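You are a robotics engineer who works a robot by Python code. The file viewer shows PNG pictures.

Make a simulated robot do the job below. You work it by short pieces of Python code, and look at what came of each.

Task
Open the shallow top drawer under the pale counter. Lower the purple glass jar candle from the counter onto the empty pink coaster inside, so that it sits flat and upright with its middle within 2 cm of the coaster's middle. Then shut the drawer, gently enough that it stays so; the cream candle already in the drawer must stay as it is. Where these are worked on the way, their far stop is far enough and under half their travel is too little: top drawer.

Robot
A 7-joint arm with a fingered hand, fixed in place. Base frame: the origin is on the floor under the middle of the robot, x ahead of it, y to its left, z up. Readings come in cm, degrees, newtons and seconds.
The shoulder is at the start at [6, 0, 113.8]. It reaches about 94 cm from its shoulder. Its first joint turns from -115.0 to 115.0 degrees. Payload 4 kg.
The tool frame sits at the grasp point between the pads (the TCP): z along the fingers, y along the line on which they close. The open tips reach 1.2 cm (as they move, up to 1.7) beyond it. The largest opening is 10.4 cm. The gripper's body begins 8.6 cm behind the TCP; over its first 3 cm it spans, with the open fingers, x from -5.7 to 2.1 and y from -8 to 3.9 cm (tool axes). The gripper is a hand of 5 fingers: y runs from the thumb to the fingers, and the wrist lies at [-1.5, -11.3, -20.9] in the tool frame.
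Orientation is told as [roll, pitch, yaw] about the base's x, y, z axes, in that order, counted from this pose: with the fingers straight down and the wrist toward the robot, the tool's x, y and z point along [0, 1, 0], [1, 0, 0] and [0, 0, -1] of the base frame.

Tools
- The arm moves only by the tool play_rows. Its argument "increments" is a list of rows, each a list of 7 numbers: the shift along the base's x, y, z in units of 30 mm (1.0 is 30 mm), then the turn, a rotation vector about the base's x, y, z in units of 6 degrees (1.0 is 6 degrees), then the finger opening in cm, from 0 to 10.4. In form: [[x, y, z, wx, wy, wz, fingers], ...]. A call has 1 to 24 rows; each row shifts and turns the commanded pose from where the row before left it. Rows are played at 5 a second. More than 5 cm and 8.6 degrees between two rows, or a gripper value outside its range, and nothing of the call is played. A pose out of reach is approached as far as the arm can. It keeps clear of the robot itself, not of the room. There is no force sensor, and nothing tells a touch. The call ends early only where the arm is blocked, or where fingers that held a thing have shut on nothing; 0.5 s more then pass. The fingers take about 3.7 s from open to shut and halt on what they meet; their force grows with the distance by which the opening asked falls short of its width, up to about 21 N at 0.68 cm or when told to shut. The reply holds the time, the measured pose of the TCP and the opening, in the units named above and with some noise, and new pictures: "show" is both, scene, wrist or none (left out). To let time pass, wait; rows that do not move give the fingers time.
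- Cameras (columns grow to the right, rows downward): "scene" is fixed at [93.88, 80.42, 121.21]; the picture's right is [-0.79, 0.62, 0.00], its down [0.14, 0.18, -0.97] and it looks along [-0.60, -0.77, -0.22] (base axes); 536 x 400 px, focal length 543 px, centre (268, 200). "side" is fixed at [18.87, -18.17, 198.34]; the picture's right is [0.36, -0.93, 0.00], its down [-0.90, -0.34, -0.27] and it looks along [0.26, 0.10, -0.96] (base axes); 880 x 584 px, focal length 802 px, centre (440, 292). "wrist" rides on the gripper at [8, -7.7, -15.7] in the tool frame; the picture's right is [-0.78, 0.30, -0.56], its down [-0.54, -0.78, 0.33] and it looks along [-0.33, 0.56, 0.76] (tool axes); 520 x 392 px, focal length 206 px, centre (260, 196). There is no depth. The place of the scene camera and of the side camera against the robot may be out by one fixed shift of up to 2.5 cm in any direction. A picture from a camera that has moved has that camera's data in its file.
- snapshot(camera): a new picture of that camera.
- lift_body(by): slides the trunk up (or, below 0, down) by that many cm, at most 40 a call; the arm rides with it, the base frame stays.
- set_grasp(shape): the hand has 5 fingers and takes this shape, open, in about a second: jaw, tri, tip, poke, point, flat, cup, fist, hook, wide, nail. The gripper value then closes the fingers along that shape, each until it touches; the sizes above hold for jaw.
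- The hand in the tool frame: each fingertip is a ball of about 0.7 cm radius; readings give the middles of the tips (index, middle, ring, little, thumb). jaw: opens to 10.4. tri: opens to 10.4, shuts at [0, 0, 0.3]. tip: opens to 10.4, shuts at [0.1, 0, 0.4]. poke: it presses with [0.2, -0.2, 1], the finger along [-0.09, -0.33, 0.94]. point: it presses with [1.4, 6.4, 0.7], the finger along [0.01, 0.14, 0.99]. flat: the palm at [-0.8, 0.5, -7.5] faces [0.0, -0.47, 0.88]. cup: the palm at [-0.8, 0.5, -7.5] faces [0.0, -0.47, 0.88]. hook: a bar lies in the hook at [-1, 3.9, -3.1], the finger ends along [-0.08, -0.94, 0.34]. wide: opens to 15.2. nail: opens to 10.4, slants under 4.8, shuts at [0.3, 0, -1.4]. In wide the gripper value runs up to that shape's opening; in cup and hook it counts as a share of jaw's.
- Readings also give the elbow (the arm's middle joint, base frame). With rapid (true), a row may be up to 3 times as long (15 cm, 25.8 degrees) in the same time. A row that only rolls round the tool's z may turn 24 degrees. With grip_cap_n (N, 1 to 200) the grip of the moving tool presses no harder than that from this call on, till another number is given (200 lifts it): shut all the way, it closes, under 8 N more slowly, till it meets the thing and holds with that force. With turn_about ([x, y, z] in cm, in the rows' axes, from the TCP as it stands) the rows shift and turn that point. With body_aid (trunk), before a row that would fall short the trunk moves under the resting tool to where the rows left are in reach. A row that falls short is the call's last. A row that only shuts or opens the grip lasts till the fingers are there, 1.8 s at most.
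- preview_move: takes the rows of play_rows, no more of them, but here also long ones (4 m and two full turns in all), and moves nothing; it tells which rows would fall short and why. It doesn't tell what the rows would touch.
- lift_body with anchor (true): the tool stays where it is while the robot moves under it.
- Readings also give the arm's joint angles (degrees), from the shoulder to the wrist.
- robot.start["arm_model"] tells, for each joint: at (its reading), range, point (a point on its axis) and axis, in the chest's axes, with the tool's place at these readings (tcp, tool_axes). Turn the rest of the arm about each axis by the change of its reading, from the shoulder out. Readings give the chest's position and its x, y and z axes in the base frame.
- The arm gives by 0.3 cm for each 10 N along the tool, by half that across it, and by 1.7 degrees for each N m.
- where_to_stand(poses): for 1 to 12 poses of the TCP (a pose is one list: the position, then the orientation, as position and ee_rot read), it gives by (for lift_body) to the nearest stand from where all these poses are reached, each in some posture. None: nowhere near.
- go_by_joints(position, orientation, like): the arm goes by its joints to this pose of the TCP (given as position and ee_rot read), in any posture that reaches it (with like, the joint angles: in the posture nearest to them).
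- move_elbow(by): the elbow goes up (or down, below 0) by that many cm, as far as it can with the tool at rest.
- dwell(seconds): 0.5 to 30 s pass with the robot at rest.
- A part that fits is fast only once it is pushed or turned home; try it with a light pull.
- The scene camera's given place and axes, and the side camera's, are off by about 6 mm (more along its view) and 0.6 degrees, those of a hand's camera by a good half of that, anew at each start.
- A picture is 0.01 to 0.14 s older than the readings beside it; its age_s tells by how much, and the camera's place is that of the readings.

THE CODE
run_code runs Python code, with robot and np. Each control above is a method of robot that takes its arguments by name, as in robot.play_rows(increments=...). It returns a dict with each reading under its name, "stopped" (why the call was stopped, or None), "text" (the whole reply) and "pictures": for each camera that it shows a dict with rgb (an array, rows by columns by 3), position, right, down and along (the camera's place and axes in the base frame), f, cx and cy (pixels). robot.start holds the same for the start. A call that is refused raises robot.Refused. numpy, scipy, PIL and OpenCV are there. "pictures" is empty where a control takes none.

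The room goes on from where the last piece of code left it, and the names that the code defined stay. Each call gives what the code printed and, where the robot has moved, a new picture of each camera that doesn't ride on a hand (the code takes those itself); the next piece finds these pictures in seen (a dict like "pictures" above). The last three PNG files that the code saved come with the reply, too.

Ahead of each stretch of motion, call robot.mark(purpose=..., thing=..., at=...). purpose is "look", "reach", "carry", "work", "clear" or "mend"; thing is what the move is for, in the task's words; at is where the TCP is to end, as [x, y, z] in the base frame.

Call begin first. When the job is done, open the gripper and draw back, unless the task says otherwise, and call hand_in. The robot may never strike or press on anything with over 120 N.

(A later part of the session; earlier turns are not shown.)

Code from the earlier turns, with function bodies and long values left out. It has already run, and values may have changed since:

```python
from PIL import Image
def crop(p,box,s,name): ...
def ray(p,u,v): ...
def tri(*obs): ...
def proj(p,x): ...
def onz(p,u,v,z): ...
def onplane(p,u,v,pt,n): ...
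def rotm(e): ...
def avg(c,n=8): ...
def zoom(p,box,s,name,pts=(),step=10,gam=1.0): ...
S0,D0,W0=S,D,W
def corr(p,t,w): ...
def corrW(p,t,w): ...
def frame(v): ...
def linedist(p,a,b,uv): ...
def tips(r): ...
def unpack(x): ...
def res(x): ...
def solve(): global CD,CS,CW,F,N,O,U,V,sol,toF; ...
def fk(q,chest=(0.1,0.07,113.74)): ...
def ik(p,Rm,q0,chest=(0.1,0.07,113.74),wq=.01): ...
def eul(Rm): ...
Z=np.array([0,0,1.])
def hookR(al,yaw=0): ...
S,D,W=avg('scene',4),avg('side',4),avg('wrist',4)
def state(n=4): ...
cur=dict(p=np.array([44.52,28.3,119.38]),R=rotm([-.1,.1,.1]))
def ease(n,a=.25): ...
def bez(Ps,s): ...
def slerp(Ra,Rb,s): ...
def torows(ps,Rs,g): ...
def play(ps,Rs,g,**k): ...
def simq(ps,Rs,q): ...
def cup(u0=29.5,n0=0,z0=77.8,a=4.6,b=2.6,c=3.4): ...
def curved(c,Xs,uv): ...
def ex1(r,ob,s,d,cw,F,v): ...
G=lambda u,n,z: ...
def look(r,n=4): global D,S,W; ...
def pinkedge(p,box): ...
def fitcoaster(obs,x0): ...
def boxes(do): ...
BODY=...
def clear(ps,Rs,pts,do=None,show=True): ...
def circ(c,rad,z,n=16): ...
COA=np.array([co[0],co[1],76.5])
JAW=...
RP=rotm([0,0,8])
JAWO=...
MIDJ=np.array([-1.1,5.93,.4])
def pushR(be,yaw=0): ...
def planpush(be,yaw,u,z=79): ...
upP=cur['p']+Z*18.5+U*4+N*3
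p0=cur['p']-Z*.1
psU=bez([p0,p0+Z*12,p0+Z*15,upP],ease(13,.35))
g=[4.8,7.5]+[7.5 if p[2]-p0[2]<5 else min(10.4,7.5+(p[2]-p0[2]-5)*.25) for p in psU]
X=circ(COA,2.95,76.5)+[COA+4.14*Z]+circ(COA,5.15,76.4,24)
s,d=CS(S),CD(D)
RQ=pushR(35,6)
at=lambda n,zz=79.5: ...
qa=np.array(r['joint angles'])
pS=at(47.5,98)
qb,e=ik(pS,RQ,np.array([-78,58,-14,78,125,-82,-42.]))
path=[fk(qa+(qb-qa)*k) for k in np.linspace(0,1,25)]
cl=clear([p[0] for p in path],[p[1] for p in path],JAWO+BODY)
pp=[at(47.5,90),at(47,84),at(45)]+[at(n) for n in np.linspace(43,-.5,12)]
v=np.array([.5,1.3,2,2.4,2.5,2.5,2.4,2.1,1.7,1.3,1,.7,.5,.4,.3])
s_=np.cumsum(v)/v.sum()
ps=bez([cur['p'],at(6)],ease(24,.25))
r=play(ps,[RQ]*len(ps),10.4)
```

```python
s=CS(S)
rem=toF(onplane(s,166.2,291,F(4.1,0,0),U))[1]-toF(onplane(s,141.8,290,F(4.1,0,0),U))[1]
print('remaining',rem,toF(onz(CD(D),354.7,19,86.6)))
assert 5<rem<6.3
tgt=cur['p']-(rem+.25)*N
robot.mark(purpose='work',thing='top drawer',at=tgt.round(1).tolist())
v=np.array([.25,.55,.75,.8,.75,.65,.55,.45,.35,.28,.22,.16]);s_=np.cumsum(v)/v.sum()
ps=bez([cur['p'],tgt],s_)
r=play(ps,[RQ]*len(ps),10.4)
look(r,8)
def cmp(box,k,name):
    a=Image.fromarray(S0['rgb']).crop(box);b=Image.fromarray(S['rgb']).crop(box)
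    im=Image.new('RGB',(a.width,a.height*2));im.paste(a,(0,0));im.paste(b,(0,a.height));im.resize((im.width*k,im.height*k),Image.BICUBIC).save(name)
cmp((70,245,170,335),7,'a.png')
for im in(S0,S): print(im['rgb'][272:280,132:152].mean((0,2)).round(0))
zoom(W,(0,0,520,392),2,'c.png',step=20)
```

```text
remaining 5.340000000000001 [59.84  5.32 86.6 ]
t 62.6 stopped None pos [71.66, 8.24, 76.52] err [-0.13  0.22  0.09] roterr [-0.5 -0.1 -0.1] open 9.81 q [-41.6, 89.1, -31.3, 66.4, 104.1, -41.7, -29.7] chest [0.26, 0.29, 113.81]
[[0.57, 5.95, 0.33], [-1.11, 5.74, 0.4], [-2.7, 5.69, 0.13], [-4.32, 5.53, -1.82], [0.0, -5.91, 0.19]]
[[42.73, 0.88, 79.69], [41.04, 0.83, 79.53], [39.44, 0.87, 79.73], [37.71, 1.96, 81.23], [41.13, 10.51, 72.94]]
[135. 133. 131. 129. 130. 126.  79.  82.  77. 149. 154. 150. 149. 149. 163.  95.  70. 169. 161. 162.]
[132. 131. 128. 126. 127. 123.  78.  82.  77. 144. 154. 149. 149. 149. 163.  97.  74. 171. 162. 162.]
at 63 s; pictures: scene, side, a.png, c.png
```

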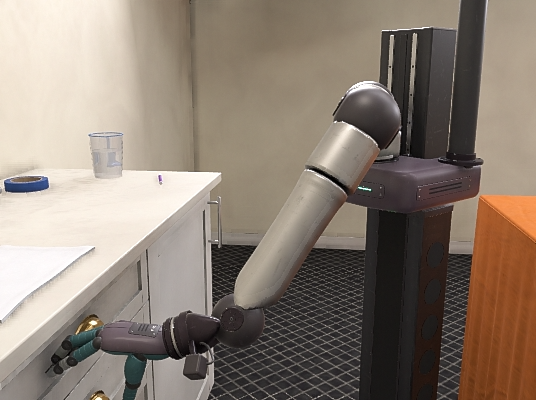

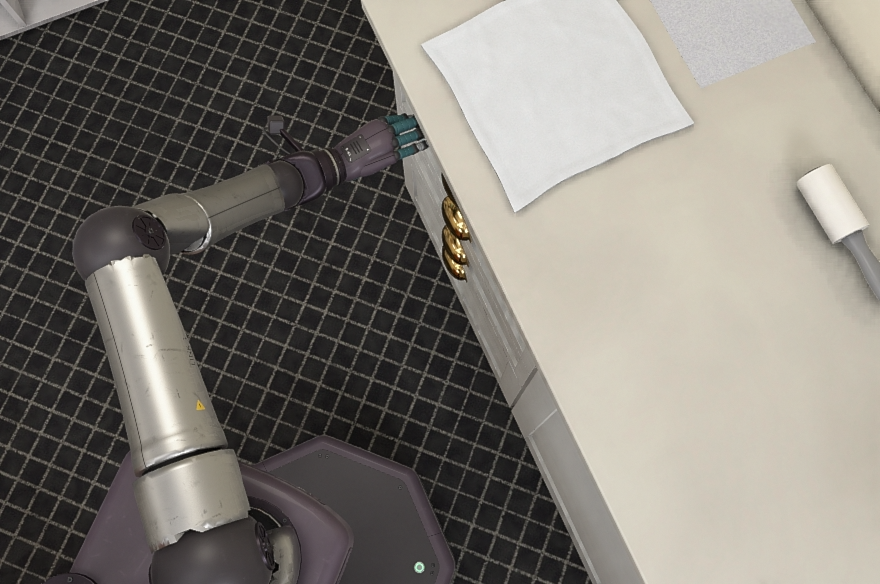

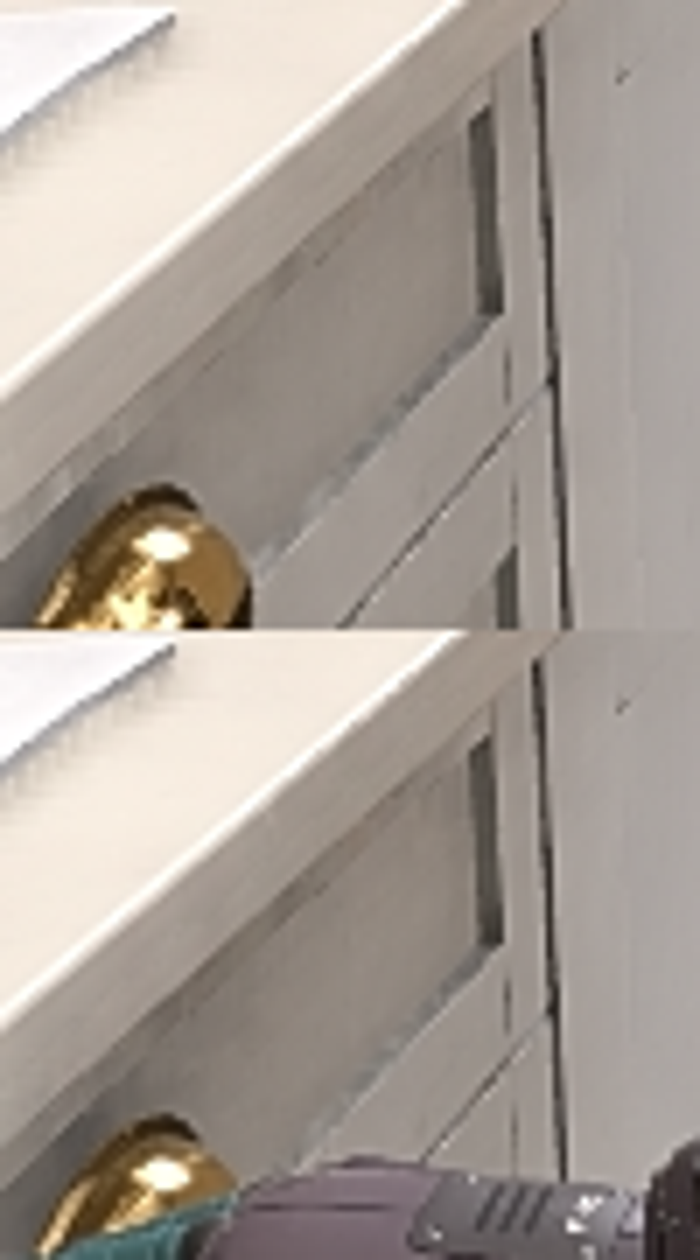

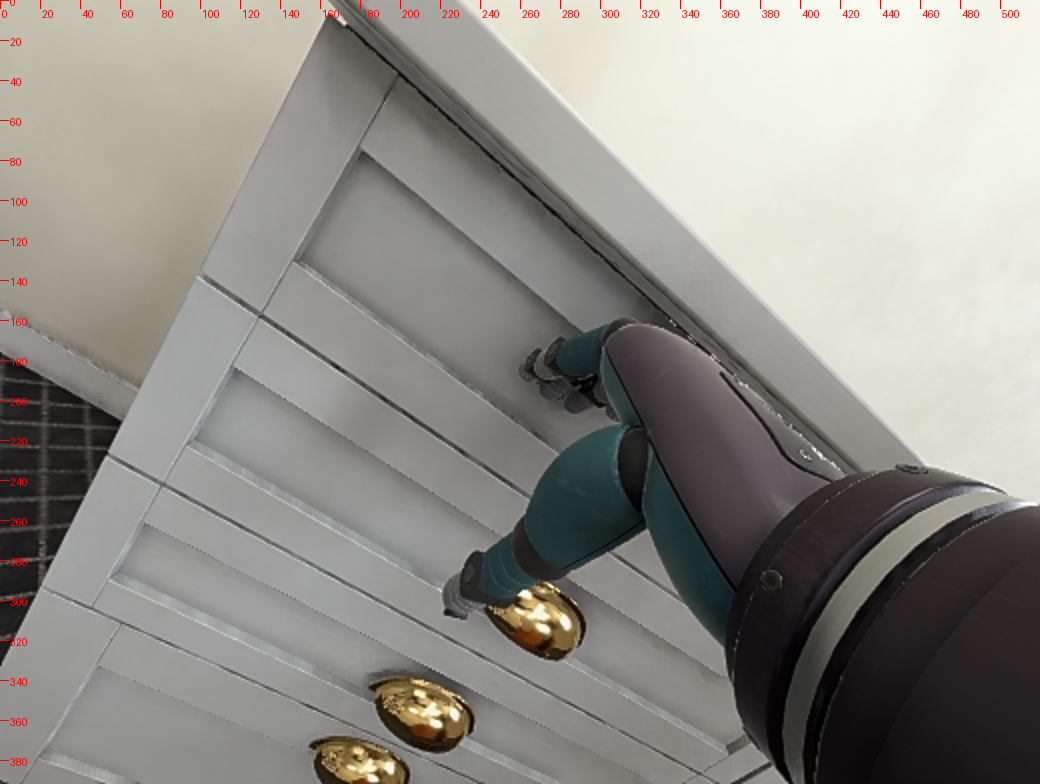

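```python
tgt=cur['p']+19*N+9*Z-2*U
robot.mark(purpose='clear',thing='top drawer',at=tgt.round(1).tolist())
ps=bez([cur['p'],cur['p']+11*N,tgt],ease(12,.35))
r=play(ps,[RQ]*len(ps),10.4)
look(r,8)
for im in(S0,S): print(im['rgb'][272:280,132:152].mean((0,2)).round(0))
cmp((0,120,240,400),2,'a.png')
```

```text
t 65.6 stopped None pos [56.95, 20.03, 85.42] err [ 0.03  0.02 -0.01] roterr [-0.1 -0.   0. ] open 9.85 q [-62.8, 69.7, -25.2, 90.1, 110.8, -53.2, -29.2] chest [0.24, 0.29, 113.81]
[[0.57, 5.95, 0.33], [-1.08, 5.96, 0.36], [-2.71, 5.97, -0.03], [-4.32, 5.53, -1.82], [0.0, -5.91, 0.19]]
[[40.7, 19.6, 88.57], [39.06, 19.4, 88.55], [37.42, 19.45, 88.88], [35.68, 20.66, 90.09], [39.1, 29.27, 81.87]]
[135. 133. 131. 129. 130. 126.  79.  82.  77. 149. 154. 150. 149. 149. 163.  95.  70. 169. 161. 162.]
[135. 133. 130. 128. 129. 125.  79.  83.  78. 148. 156. 151. 151. 151. 165.  98.  75. 170. 163. 163.]
at 66 s; pictures: scene, side, a.png
```

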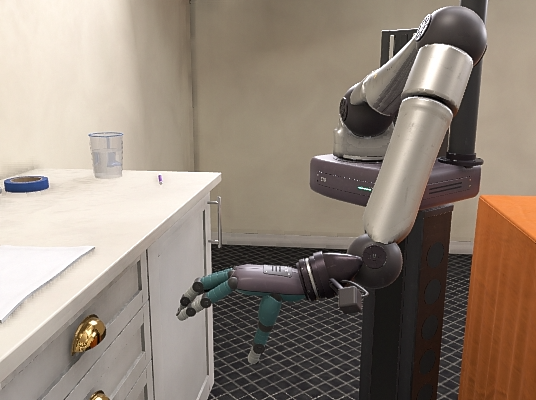

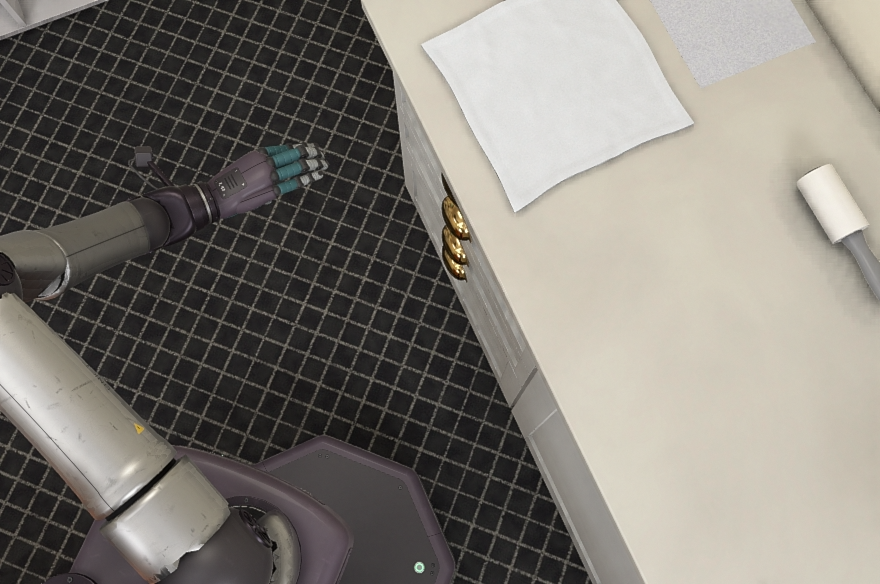

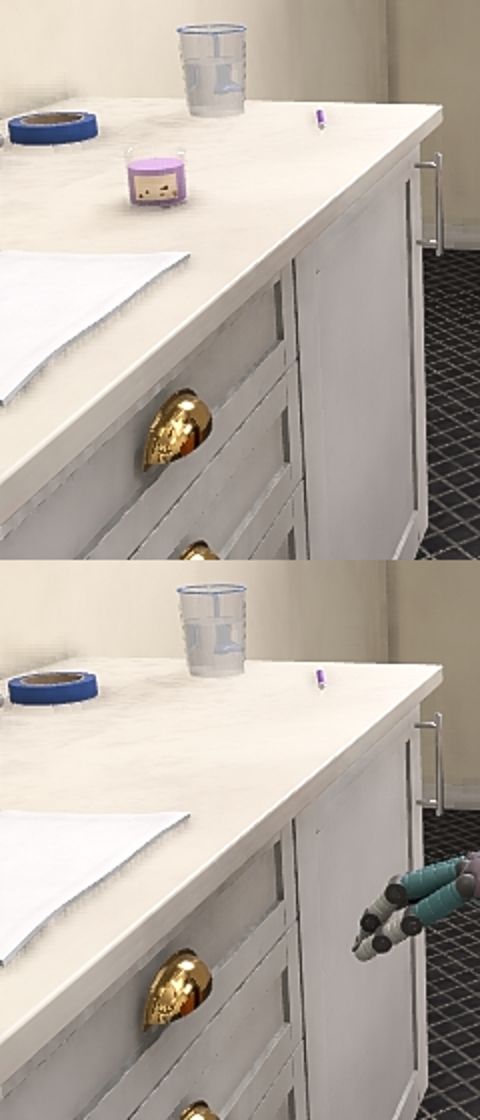

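Request:
hand_in()

```text
Handed in.
```

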